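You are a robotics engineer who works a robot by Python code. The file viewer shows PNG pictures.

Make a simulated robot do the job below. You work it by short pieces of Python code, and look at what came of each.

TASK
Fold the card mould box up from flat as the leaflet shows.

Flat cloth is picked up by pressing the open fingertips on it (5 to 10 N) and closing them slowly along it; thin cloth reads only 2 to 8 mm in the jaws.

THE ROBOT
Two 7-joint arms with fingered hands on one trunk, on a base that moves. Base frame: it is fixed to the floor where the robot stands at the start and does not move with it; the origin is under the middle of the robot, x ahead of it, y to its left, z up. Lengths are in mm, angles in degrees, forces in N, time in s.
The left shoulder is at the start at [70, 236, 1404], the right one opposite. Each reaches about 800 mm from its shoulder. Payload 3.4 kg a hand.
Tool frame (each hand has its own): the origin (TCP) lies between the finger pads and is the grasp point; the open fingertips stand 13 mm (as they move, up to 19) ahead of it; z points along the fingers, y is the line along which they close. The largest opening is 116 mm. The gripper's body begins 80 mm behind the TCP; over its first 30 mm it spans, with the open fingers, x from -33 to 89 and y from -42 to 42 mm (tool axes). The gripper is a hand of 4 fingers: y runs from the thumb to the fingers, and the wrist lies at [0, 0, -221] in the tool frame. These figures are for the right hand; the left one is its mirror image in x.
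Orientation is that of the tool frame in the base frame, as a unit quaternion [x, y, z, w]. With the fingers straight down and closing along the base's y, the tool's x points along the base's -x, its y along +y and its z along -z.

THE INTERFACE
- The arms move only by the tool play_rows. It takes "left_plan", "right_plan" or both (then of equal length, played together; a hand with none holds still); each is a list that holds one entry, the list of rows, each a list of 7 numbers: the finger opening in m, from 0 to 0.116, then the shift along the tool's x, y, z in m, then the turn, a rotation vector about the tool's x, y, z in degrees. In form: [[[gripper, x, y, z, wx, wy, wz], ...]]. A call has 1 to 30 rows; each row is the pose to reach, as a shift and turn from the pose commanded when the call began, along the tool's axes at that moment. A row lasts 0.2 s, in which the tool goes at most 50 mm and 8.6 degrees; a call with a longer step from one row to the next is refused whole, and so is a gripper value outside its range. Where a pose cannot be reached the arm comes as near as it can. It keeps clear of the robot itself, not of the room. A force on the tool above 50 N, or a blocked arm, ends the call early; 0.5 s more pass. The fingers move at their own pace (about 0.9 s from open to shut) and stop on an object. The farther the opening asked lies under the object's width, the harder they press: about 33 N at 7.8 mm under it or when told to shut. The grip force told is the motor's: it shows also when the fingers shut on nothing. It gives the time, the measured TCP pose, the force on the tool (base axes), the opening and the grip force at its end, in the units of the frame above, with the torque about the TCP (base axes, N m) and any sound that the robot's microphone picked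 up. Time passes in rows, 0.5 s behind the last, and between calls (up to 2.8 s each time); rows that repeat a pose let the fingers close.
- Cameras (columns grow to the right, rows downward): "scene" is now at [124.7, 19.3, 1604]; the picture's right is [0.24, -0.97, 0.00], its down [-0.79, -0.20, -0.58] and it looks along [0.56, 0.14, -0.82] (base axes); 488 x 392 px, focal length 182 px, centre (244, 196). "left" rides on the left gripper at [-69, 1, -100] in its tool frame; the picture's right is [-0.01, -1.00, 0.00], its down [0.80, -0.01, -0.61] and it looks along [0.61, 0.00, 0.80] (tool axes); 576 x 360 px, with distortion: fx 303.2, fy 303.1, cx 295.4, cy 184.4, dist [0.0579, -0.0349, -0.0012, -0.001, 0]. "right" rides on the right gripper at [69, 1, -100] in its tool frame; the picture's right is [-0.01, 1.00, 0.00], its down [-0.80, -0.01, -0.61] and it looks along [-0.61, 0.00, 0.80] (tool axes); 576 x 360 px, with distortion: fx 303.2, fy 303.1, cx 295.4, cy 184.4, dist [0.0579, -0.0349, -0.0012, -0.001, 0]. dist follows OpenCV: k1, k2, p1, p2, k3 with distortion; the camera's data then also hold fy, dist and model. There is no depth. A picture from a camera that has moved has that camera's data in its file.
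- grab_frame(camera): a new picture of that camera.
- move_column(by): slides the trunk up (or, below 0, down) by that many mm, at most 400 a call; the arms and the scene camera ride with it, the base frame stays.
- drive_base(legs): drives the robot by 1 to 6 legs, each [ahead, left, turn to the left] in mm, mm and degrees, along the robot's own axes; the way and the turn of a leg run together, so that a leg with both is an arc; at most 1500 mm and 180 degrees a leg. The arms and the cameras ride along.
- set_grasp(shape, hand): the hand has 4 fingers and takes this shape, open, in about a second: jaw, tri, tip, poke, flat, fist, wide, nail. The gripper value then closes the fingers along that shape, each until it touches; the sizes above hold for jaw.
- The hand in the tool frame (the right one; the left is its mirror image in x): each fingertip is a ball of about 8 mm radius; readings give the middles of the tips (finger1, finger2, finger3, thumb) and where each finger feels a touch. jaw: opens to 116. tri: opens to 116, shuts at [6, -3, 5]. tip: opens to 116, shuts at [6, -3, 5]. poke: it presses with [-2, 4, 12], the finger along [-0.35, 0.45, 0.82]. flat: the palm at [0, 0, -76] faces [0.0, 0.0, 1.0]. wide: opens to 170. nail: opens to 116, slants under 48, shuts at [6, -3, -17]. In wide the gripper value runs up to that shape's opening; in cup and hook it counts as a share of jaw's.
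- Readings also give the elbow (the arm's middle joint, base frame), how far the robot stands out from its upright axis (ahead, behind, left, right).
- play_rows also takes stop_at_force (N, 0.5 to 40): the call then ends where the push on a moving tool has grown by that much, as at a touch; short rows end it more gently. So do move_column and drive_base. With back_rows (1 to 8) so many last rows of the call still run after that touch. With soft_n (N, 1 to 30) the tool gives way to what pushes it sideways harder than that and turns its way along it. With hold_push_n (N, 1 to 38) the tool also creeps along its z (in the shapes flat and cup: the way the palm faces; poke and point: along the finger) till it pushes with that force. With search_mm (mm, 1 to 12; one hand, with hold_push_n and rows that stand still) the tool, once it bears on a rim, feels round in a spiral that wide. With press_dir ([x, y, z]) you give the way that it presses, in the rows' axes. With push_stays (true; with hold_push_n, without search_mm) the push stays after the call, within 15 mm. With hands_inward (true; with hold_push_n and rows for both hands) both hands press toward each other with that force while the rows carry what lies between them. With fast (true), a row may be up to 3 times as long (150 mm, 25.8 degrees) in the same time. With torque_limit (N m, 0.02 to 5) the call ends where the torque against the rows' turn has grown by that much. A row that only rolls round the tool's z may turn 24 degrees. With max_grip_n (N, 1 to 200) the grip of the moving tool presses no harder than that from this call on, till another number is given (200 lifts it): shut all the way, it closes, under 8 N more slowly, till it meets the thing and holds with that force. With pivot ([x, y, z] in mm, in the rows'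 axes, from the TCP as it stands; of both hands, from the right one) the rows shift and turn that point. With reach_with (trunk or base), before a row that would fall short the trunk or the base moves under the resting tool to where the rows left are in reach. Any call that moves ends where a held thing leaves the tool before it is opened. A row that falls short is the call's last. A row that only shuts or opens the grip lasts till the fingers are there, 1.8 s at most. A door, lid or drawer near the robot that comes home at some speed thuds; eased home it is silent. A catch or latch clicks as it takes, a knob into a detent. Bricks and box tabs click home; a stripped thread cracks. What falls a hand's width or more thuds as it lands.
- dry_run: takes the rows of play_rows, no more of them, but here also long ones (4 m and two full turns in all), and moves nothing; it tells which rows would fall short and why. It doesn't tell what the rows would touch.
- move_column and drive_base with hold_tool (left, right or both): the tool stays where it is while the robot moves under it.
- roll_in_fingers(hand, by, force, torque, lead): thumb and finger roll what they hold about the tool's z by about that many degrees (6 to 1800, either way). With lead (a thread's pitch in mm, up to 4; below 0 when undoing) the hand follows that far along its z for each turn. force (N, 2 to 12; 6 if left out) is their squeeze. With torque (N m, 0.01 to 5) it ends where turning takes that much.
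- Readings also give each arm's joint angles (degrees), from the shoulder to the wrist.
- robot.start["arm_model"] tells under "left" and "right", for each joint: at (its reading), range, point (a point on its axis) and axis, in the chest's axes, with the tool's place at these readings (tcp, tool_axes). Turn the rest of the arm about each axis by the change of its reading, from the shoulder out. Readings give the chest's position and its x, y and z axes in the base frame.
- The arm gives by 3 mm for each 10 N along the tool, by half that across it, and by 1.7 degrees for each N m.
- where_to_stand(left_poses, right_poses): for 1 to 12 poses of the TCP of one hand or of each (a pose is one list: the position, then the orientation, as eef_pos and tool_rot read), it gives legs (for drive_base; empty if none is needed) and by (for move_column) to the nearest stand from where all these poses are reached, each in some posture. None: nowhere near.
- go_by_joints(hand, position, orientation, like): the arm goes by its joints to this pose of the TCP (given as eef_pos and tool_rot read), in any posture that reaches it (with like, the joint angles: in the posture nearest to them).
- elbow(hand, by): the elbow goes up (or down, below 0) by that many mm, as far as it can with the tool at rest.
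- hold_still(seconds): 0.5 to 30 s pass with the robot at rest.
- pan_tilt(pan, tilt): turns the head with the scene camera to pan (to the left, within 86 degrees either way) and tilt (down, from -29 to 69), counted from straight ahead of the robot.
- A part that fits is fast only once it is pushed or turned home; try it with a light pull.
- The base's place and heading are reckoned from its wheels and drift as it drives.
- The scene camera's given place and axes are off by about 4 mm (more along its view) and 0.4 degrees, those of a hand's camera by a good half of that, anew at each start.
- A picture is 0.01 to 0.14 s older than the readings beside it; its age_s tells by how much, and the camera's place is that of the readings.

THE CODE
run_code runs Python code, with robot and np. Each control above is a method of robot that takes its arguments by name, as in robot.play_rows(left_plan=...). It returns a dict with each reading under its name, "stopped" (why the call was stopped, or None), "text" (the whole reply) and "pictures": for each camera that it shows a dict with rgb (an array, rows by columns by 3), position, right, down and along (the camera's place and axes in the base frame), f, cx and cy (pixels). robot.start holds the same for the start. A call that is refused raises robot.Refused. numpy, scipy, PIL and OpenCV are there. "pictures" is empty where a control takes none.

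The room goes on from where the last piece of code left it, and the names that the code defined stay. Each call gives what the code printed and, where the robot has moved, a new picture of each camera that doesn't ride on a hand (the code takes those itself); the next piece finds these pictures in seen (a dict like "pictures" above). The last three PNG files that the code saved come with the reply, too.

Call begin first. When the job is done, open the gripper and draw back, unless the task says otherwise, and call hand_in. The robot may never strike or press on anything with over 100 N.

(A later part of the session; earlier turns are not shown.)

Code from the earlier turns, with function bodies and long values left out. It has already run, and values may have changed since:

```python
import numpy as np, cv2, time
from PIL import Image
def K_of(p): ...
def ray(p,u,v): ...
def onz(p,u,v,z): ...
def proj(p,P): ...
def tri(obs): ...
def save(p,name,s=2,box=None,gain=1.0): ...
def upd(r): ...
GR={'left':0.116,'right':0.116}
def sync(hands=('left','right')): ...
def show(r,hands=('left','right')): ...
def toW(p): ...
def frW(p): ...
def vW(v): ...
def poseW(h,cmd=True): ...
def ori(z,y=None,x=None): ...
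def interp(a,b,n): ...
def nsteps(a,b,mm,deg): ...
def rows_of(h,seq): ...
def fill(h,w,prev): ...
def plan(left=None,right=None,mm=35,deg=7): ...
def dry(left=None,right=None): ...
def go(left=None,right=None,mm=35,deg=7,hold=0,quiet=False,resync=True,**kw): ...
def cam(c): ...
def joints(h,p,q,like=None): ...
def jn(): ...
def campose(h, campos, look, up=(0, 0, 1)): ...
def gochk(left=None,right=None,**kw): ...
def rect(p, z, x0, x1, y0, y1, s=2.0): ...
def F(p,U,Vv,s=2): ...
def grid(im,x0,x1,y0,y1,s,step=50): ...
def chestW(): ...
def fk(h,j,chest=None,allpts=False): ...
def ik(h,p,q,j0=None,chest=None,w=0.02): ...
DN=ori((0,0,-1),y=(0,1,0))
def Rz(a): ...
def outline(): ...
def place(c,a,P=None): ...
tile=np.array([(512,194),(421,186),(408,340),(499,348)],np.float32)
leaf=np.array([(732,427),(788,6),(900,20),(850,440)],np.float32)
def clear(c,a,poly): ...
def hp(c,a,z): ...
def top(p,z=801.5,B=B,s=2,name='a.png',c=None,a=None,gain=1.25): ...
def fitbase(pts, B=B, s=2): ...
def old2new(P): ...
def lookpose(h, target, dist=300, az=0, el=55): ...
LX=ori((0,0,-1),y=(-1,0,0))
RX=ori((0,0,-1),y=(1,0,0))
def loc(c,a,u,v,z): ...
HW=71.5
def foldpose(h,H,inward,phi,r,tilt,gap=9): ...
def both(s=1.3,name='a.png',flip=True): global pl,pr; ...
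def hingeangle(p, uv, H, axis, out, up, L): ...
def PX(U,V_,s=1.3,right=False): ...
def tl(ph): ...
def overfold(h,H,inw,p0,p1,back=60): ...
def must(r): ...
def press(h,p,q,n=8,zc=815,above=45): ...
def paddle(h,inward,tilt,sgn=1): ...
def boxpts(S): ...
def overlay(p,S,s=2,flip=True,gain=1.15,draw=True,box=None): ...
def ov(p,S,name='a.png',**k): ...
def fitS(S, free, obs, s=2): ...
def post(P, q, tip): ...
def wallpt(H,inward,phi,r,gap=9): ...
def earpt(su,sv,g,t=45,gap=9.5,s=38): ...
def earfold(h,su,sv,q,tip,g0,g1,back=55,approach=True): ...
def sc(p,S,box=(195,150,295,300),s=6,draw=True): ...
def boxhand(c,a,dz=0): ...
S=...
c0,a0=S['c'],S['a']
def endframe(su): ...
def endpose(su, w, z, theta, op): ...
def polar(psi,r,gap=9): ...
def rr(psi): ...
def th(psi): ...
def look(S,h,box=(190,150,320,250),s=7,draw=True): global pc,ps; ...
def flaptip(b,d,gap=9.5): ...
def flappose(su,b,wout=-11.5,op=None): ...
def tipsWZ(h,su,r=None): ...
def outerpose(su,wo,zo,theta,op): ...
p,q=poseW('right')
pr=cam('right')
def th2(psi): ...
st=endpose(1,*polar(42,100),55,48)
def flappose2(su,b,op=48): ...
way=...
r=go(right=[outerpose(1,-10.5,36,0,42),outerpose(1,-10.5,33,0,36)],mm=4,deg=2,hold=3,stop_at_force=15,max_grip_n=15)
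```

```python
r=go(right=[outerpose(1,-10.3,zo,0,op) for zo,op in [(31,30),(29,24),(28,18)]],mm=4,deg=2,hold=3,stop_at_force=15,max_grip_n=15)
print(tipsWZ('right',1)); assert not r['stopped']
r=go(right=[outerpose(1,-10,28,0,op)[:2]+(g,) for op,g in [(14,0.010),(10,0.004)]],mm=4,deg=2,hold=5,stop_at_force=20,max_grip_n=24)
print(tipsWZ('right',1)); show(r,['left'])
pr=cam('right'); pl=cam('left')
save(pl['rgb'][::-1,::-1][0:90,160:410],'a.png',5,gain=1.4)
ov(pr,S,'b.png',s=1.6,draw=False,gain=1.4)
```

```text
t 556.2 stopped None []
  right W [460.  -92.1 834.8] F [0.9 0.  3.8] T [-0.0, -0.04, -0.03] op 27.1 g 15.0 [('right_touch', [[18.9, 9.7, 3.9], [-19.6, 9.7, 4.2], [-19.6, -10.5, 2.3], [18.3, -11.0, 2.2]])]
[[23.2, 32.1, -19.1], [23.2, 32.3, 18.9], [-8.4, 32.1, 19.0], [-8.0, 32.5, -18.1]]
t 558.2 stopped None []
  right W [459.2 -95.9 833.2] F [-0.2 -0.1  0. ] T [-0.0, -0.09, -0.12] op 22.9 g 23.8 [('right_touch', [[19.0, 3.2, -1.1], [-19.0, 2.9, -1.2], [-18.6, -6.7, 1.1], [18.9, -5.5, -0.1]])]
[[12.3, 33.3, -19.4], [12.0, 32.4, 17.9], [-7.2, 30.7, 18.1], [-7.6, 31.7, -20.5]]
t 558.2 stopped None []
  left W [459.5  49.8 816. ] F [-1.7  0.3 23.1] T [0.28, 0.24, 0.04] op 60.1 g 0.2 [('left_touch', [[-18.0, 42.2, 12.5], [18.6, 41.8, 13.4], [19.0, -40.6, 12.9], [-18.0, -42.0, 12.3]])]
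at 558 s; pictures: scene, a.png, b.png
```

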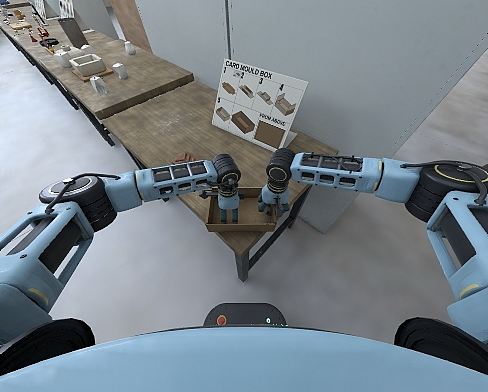

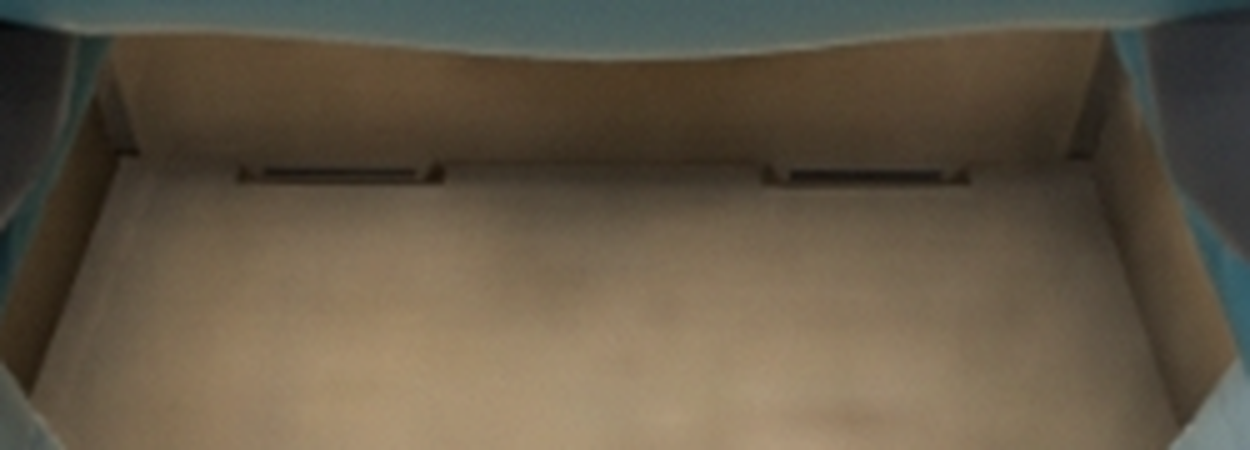

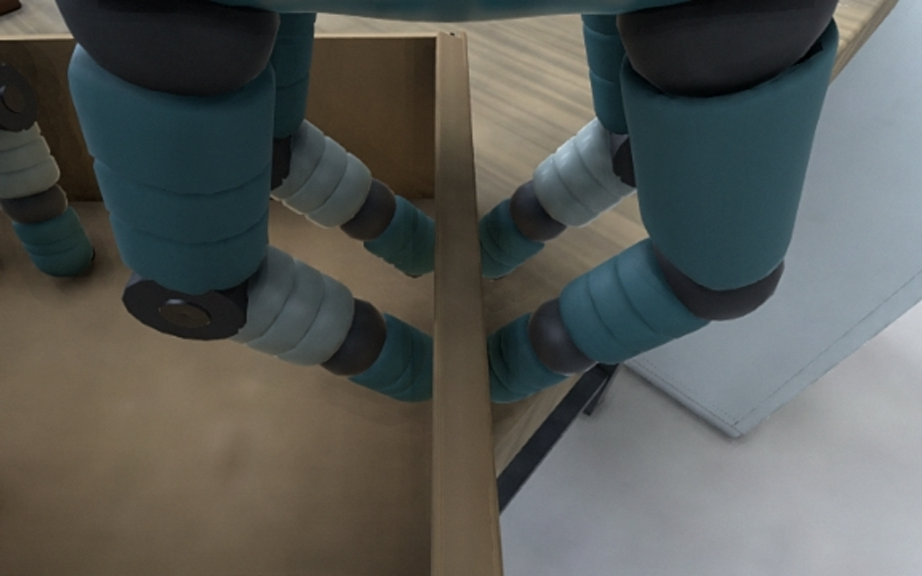

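```python
p,q=poseW('right')
r=go(right=[(p+[0,1,0],q,0.016),(p+[0,2,0],q,0.024),(p+[0,2,0],q,0.032)],mm=4,deg=2,hold=5,max_grip_n=24)
print(tipsWZ('right',1)); show(r,['left'])
pr=cam('right'); pl=cam('left')
save(pl['rgb'][::-1,::-1][0:90,160:410],'a.png',5,gain=1.4)
ov(pr,S,'b.png',s=1.6,draw=False,gain=1.4)
```

```text
t 560.4 stopped None [('heard', 'click, click, click, click')]
  right W [459.7 -94.5 834.5] F [ 0.2 -1.2  0.3] T [-0.03, -0.02, 0.01] op 28.6 g 0.0 [('right_touch', [None, None, None, [18.7, -7.6, 1.3]])]
  >> ['heard: click, click, click, click']
[[18.4, 33.9, -19.3], [18.1, 33.5, 19.4], [-10.7, 31.6, 18.7], [-8.8, 32.3, -19.9]]
t 560.4 stopped None [('heard', 'click, click, click, click')]
  left W [459.4  49.8 816. ] F [-2.8  1.1 22.7] T [0.14, 0.29, 0.01] op 59.6 g 0.0 [('left_touch', [[-19.3, 42.0, 13.1], [18.1, 41.4, 12.6], [18.1, -41.8, 12.9], [-18.9, -41.7, 13.5]])]
at 560 s; pictures: scene, a.png, b.png
```

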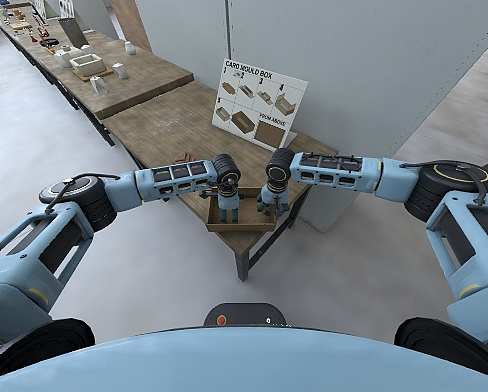

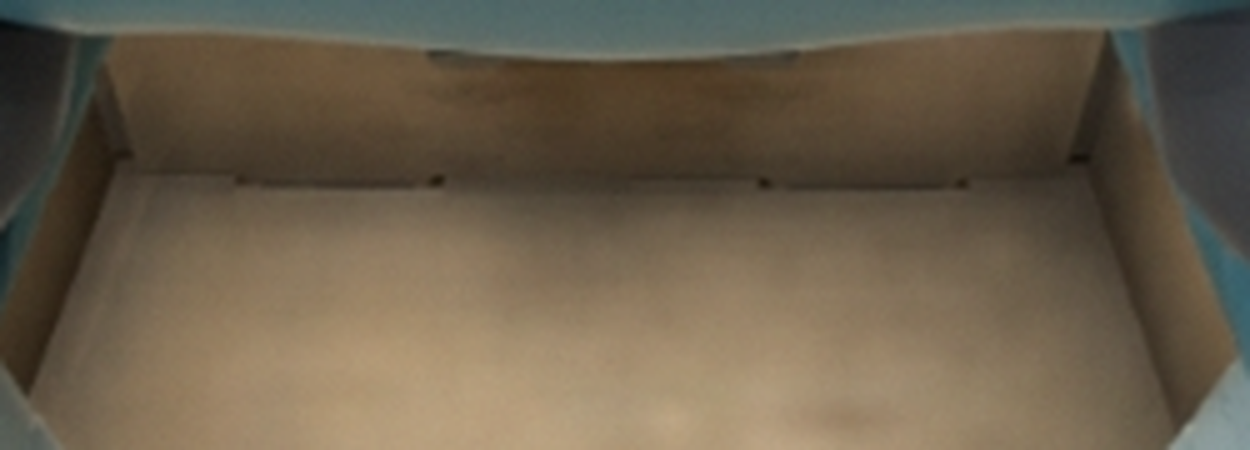

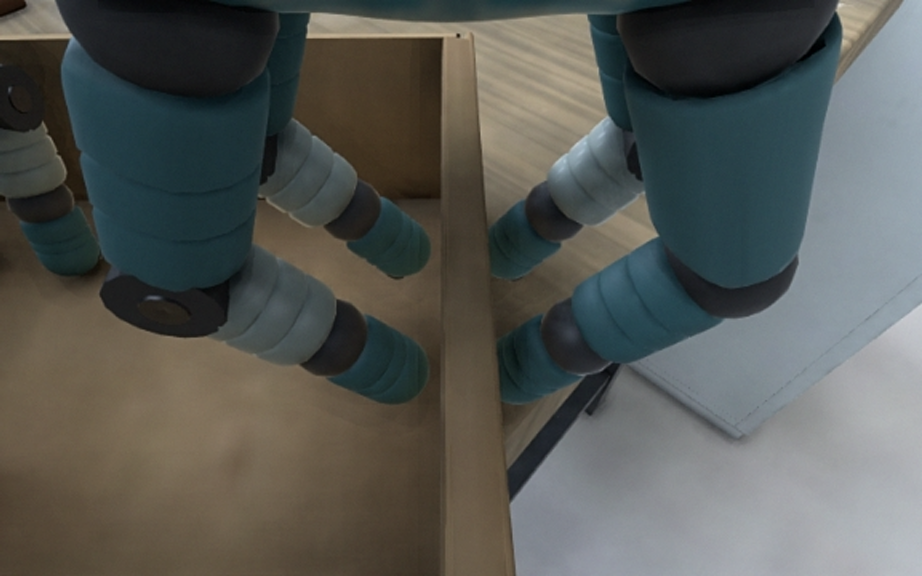

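```python
r=go(right=[outerpose(1,-24,32,0,40)],mm=3,hold=4,max_grip_n=200)
print(tipsWZ('right',1))
p,q=poseW('right')
r=go(right=[(p+[0,0,70],q)],mm=10,stop_at_force=5)
must(gochk(right=[((440,-230,980),DN,0.116)]))
p,q=poseW('left')
must(gochk(left=[(p+[0,0,140],q)],mm=20))
must(gochk(left=[((440,260,980),LX,0.116)]))
S.update(endF=90,strF=90,flapF=90)
must(gochk(right=[lookpose('right',(460,12,830),270,0,72)])); jn()
pr=cam('right'); ov(pr,S,'a.png',draw=False,s=2.4,gain=1.3)
```

```text
t 562.1 stopped None []
  right W [459.8 -94.6 837.6] F [-0.8 -0.2 -1.3] T [0.0, -0.01, -0.03] op 40.3 g 0.0 []
[[34.2, 32.1, -19.6], [33.5, 32.6, 18.7], [-22.6, 31.6, 19.0], [-22.1, 31.9, -19.0]]
t 565.4 stopped None []
  right W [460.8 -95.1 906.6] F [ 0.3 -0.1 -0.4] T [0.01, 0.02, -0.02] op 40.3 g 0.1 []
t 566.9 stopped None []
  right W [ 440.5 -231.1  982.2] F [0.1 0.  0.6] T [-0.02, 0.02, 0.0] op 115.8 g 0.1 []
  !! off left 9.8 0.5
t 568.8 stopped None []
  left W [459.4  51.6 946.4] F [ 0.3 -0.3 -0.5] T [0.01, -0.01, -0.01] op 61.1 g 0.0 []
t 570.9 stopped None []
  left W [440.3 261.7 980.3] F [0.4 0.6 0. ] T [-0.04, 0.0, 0.01] op 116.0 g 0.1 []
t 573.6 stopped None []
  right W [407.5   9.8 967.6] F [-0.2  0.3 -0.7] T [0.03, 0.03, 0.02] op 115.7 g 0.0 []
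left [77.5, 63.4, -75.8, 113.1, -94.1, 94.9, 48.8] elbow [ 214.1  469.7 1180.9]
right [84.6, 11.6, -87.9, 80.7, 102.4, -97.4, -20.1] elbow [ 339.3 -261.2 1181.2]
chest [   4.2    2.9 1205.1]
at 574 s; pictures: scene, a.png
```

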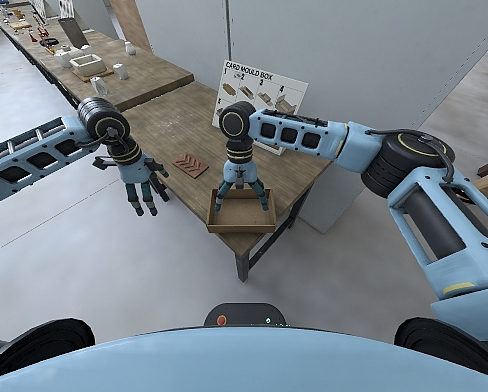

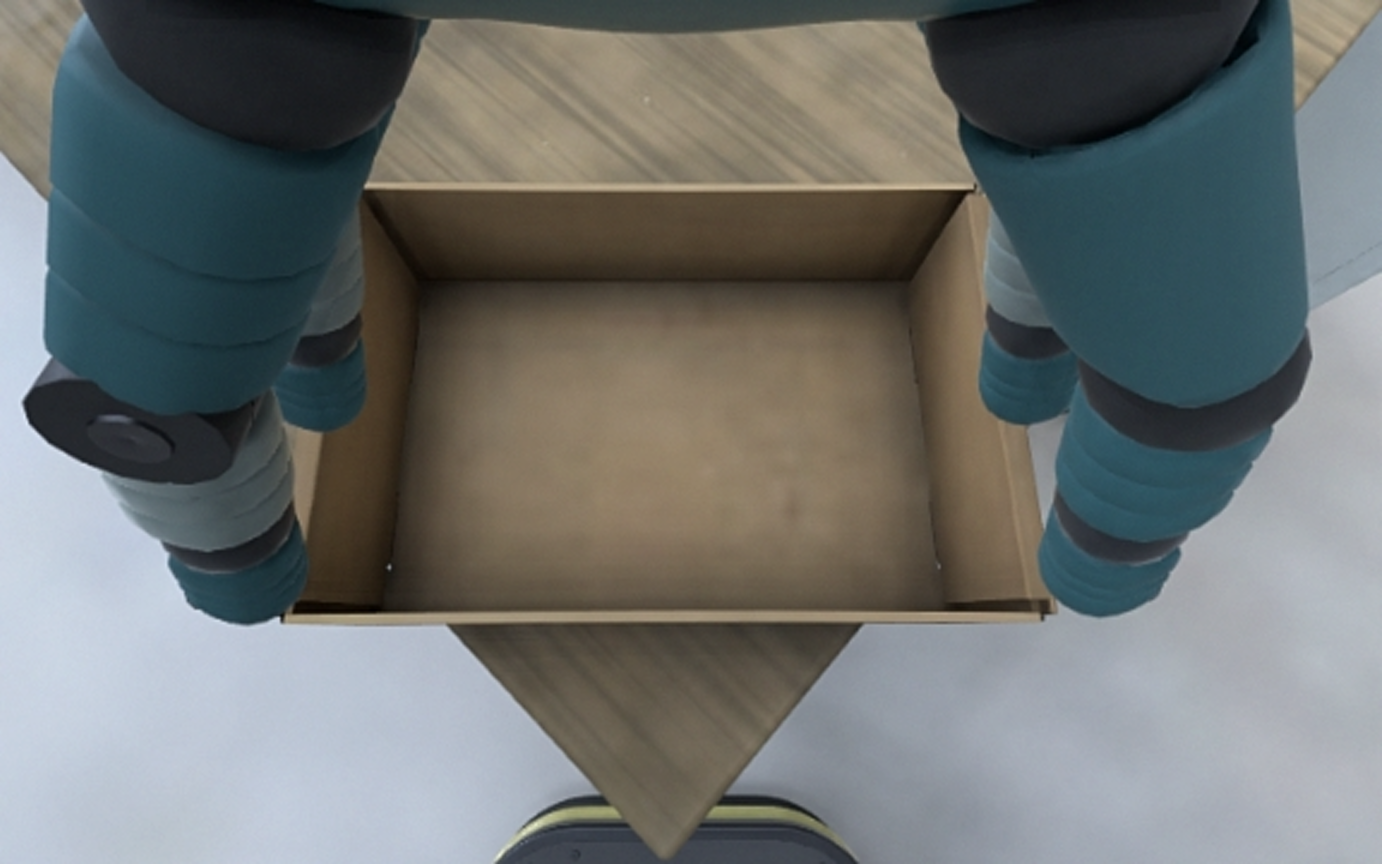

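```python
g=loc(c0,a0,0,-HW,846)
must(gochk(right=[(g+[0,0,100],RX,0.04)]))
must(gochk(right=[(g+[0,0,40],RX)],quiet=True))
r=must(gochk(right=[(g,RX)],mm=10,stop_at_force=3)); assert not r['stopped']
r=go(right=[(None,None,0.0)],hold=6,max_grip_n=6)
p,q=poseW('right')
r=go(right=[(p+[10,0,1],q),(p+[90,-10,1],q),(p+[100,-12,0],q)],mm=8,stop_at_force=8)
r=go(right=[(None,None,0.04)],hold=3,max_grip_n=200)
p,q=poseW('right')
must(gochk(right=[(p+[0,0,90],q)],mm=15))
S.update(c=c0+[100,-12]); c0=S['c']
r=upd(robot.set_grasp(shape='wide',hand='right')); GR['right']=0.17
must(gochk(right=[lookpose('right',(560,0,830),290,0,66)])); jn()
pr=cam('right'); ov(pr,S,'a.png',draw=True,s=2.4,gain=1.3)
```

```text
!! off right 2.9 0.3
t 577.0 stopped None []
  right W [386.3  12.7 944.5] F [ 0.1 -0.5 -0.3] T [0.02, -0.02, 0.04] op 40.4 g 0.2 []
t 579.9 stopped None []
  right W [387.5  13.2 846.8] F [-0.2  0.7  0.6] T [0.01, -0.06, 0.02] op 40.5 g 0.1 []
t 582.8 stopped None []
  right W [387.6  13.2 847. ] F [ 0.4 -0.9  0.8] T [0.04, -0.0, 0.01] op 0.0 g 5.4 [('right_touch', [[18.6, -0.3, 5.5], [-18.4, 0.6, 4.6], [-17.9, -1.7, 4.3], [18.6, -3.4, 4.1]])]
t 587.3 stopped None []
  right W [489.2   1.1 846. ] F [-0.1  0.3  0.4] T [-0.08, -0.02, 0.0] op 0.6 g 5.9 [('right_touch', [[18.1, 0.3, 4.6], [-19.5, 1.5, 5.0], [-18.4, -2.2, 4.2], [18.8, -3.2, 3.9]])]
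t 589.0 stopped None []
  right W [489.5   1.  845.6] F [0.2 0.6 0.9] T [-0.01, -0.0, 0.01] op 39.7 g 0.0 []
t 590.7 stopped None []
  right W [489.1   0.6 937.1] F [ 0.6 -0.5 -0.8] T [0.01, 0.01, 0.02] op 39.8 g 0.0 []
t 595.5 stopped None []
  right W [486.2  -0.1 981.1] F [ 0.7  0.9 -0.6] T [-0.03, -0.0, -0.03] op 170.0 g 0.0 []
left [82.0, 63.7, -78.8, 113.1, -91.9, 94.9, 49.0] elbow [ 217.9  469.5 1176.5]
right [89.8, 7.5, -88.5, 64.8, 100.3, -98.1, -31.8] elbow [ 344.1 -244.2 1190. ]
chest [   3.4    2.8 1192.1]
at 595 s; pictures: scene, a.png
```

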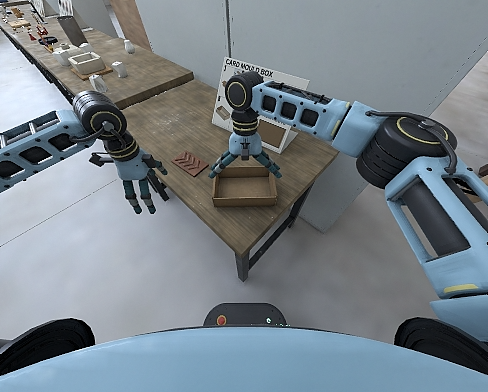

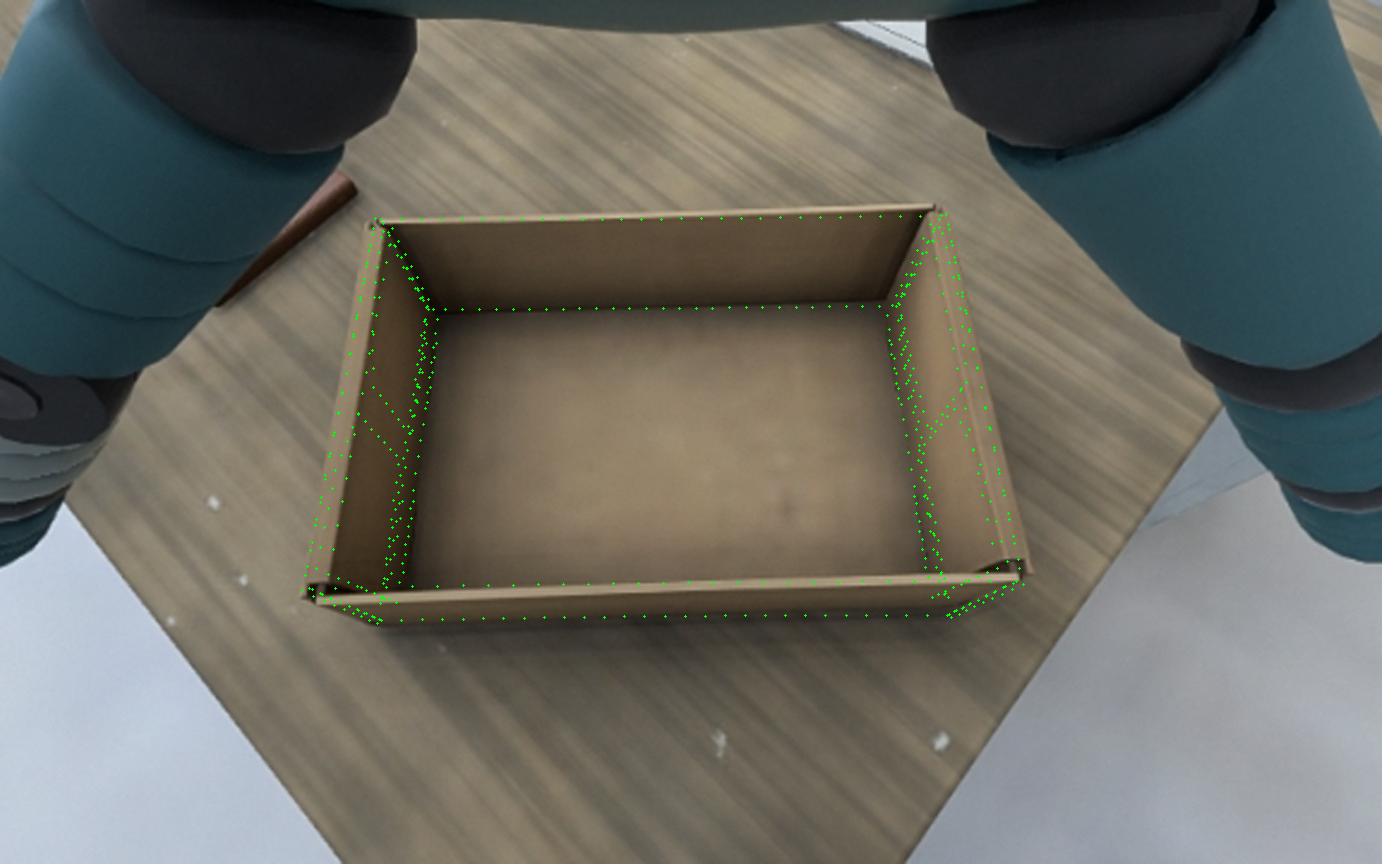

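```python
r=upd(robot.set_grasp(shape='jaw',hand='right')); GR['right']=0.116
must(gochk(right=[((470,-200,990),DN)]))
must(gochk(left=[lookpose('left',(560,-90,810),240,-90,50)])); jn()
pl=cam('left')
must(gochk(left=[((440,280,990),LX)]))
must(gochk(right=[lookpose('right',(560,90,810),240,90,50)])); jn()
pr=cam('right')
ov(pl,S,'a.png',draw=False,s=2.2,gain=1.15); ov(pr,S,'b.png',draw=False,s=2.2,gain=1.4)
```

```text
!! off right 3.6 0.4
t 598.2 stopped None []
  right W [ 468.3 -203.1  989.5] F [0.6 0.6 0.6] T [0.02, 0.01, 0.01] op 115.3 g 0.1 []
  !! off left 6.1 0.6
t 600.6 stopped None []
  left W [558.  -14.4 896.3] F [0.3 0.5 0.1] T [0.02, -0.02, -0.02] op 116.0 g 0.1 []
left [78.5, -0.4, -84.3, 48.9, -100.6, 85.0, 48.8] elbow [ 337.8  208.5 1142.8]
right [91.1, 51.4, -88.2, 105.0, 91.4, -92.1, -36.4] elbow [ 262.7 -429.7 1198.2]
chest [   2.4    0.  1195.6]
  !! off left 3.4 0.6
t 603.1 stopped None []
  left W [440.4 283.2 989. ] F [-0.3 -0.1  0.1] T [0.01, 0.07, 0.0] op 116.0 g 0.0 []
  !! off right 3.1 0.2
t 606.5 stopped None []
  right W [563.5  10.4 895.9] F [ 0.3 -0.7 -0.1] T [0.05, 0.03, 0.01] op 115.3 g 0.0 []
left [79.7, 66.9, -76.1, 112.5, -92.2, 95.1, 44.9] elbow [ 198.5  479.6 1183. ]
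right [80.6, 0.2, -90.2, 48.6, 84.6, -81.5, -131.3] elbow [ 339.8 -206.2 1155.3]
chest [   3.5    3.1 1200. ]
at 606 s; pictures: scene, a.png, b.png
```

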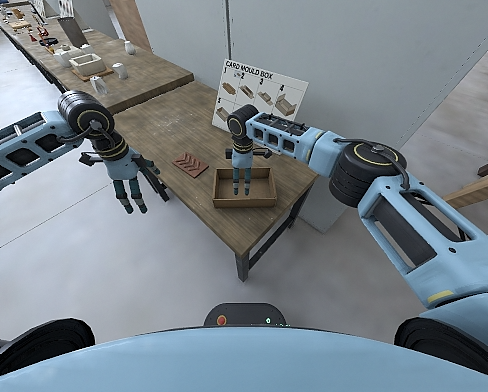

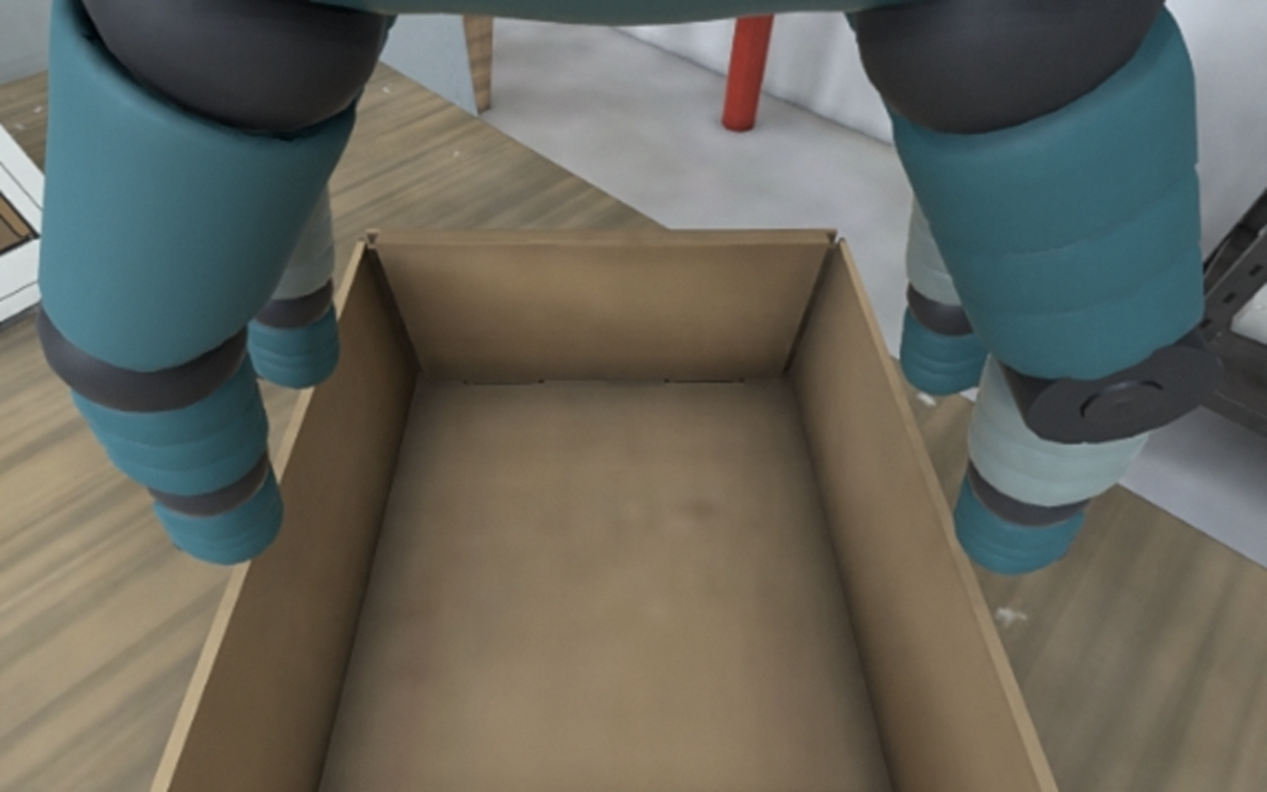

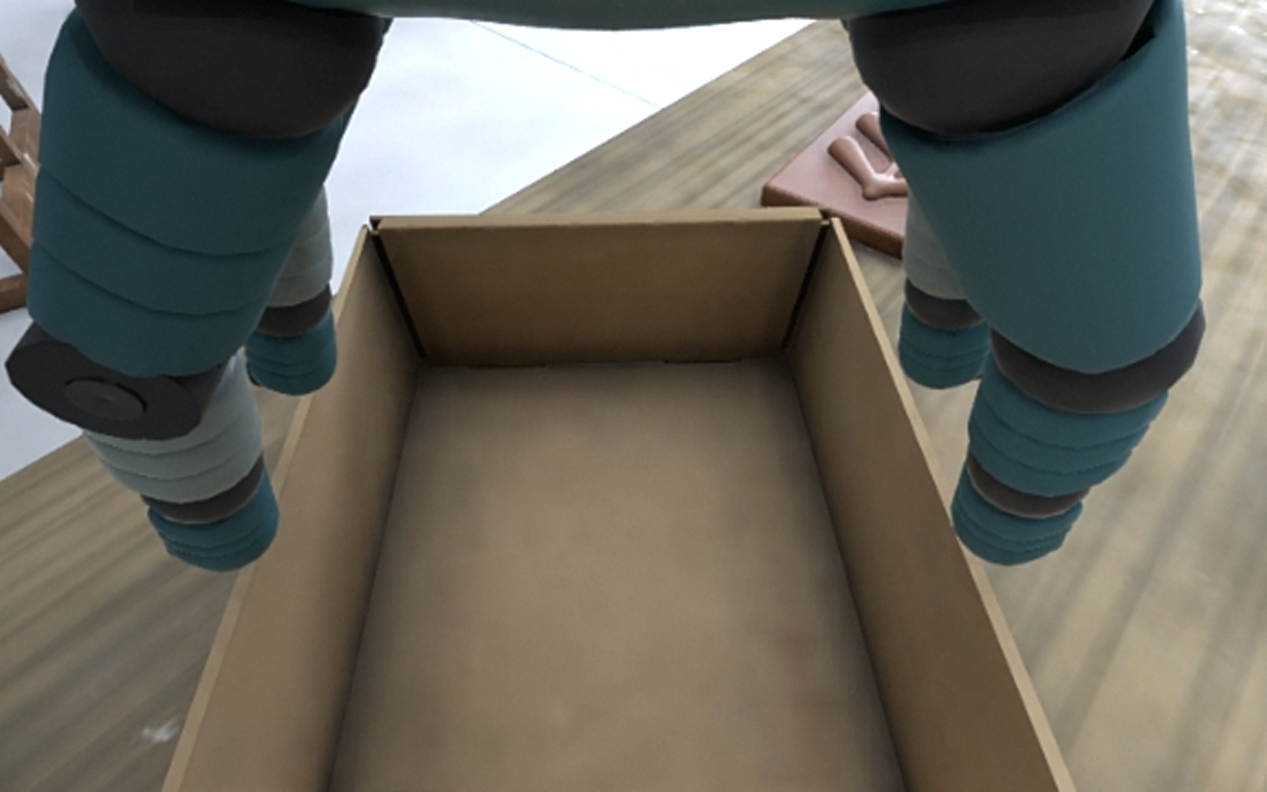

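```python
p,q=poseW('right')
must(gochk(right=[(p+[-20,-10,90],q)]))
must(gochk(right=[((400,-260,1010),DN)],left=[((400,300,1010),LX)]))
S3=fitS(S,['c','a','wL','wR'],[(pl,'wL',1,364,243),(pl,'wR',1,843,241),(pl,'slotF0',1,464,384),(pl,'slotF1',0,745,383),(pr,'wR',2,365,228),(pr,'wL',2,837,220),(pr,'slotN1',0,467,368),(pr,'slotN0',1,745,363)],s=2.2)
r=upd(robot.hold_still(seconds=15)); show(r)
ps=cam('scene')
im=overlay(ps,S,s=5,flip=False,draw=False)
for t in list(tile)+list(leaf[:2]):
    u,v=proj(ps,old2new(np.r_[t,802]))[0]; cv2.circle(im,(int((u+.5)*5),int((v+.5)*5)),4,(255,0,0),1)
Image.fromarray(im[250:1300,750:1750]).save('a.png')
```

```text
!! off right 3.5 0.1
t 607.7 stopped None []
  right W [540.5   2.1 986.4] F [0.2 0.2 0.2] T [-0.01, -0.03, 0.02] op 115.3 g 0.1 []
  !! off right 4.0 0.3
t 611.3 stopped None []
  left W [ 399.8  299.8 1011.2] F [ 0.1 -1.  -0.3] T [0.02, -0.01, -0.03] op 116.0 g 0.0 []
  right W [ 403.9 -261.  1010.2] F [-0.5 -1.3  1.1] T [0.01, -0.03, -0.03] op 115.3 g 0.1 []
{'c': array([561.5,   2.8]), 'a': np.float64(-88.6), 'wL': np.float64(87.8), 'wR': np.float64(87.1)} res [ 0.1 -0.1 -0.5  0.   0.1 -0.6 -0.1  0.  -0.5 -0.4  0.1  0.4 -0.4 -1.1
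  0.3 -0.2]
t 626.3 stopped None []
  left W [ 399.8  299.6 1011.3] F [ 0.8 -0.6  0.5] T [0.01, 0.01, 0.01] op 116.0 g 0.0 []
  right W [ 404.  -260.9 1010.2] F [-0.5  0.2  1.4] T [0.01, 0.01, 0.01] op 115.3 g 0.1 []
at 626 s; pictures: scene, a.png
```

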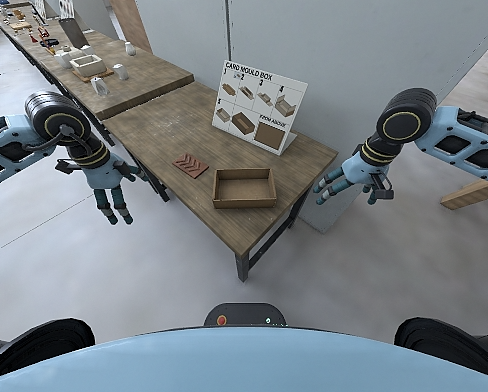

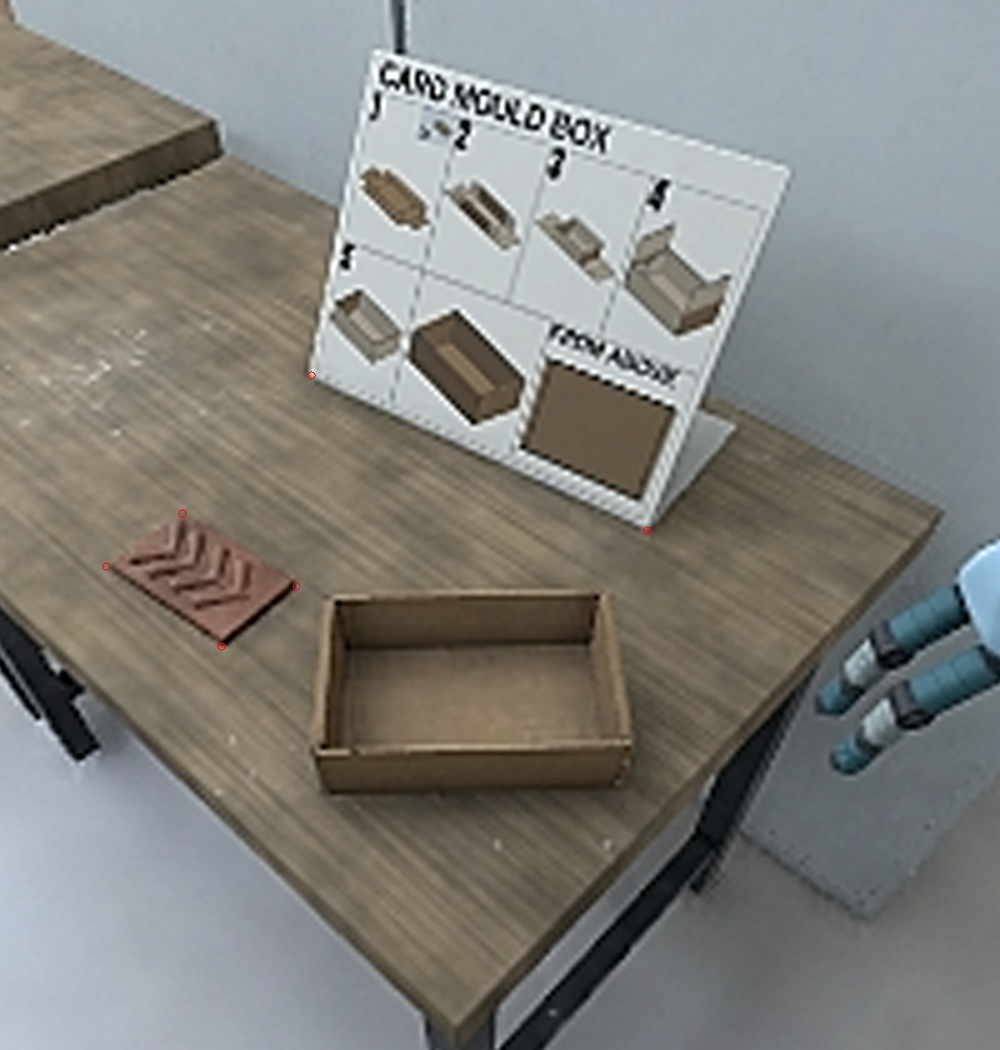

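Request:
hand_in()

```text
Handed in.
```

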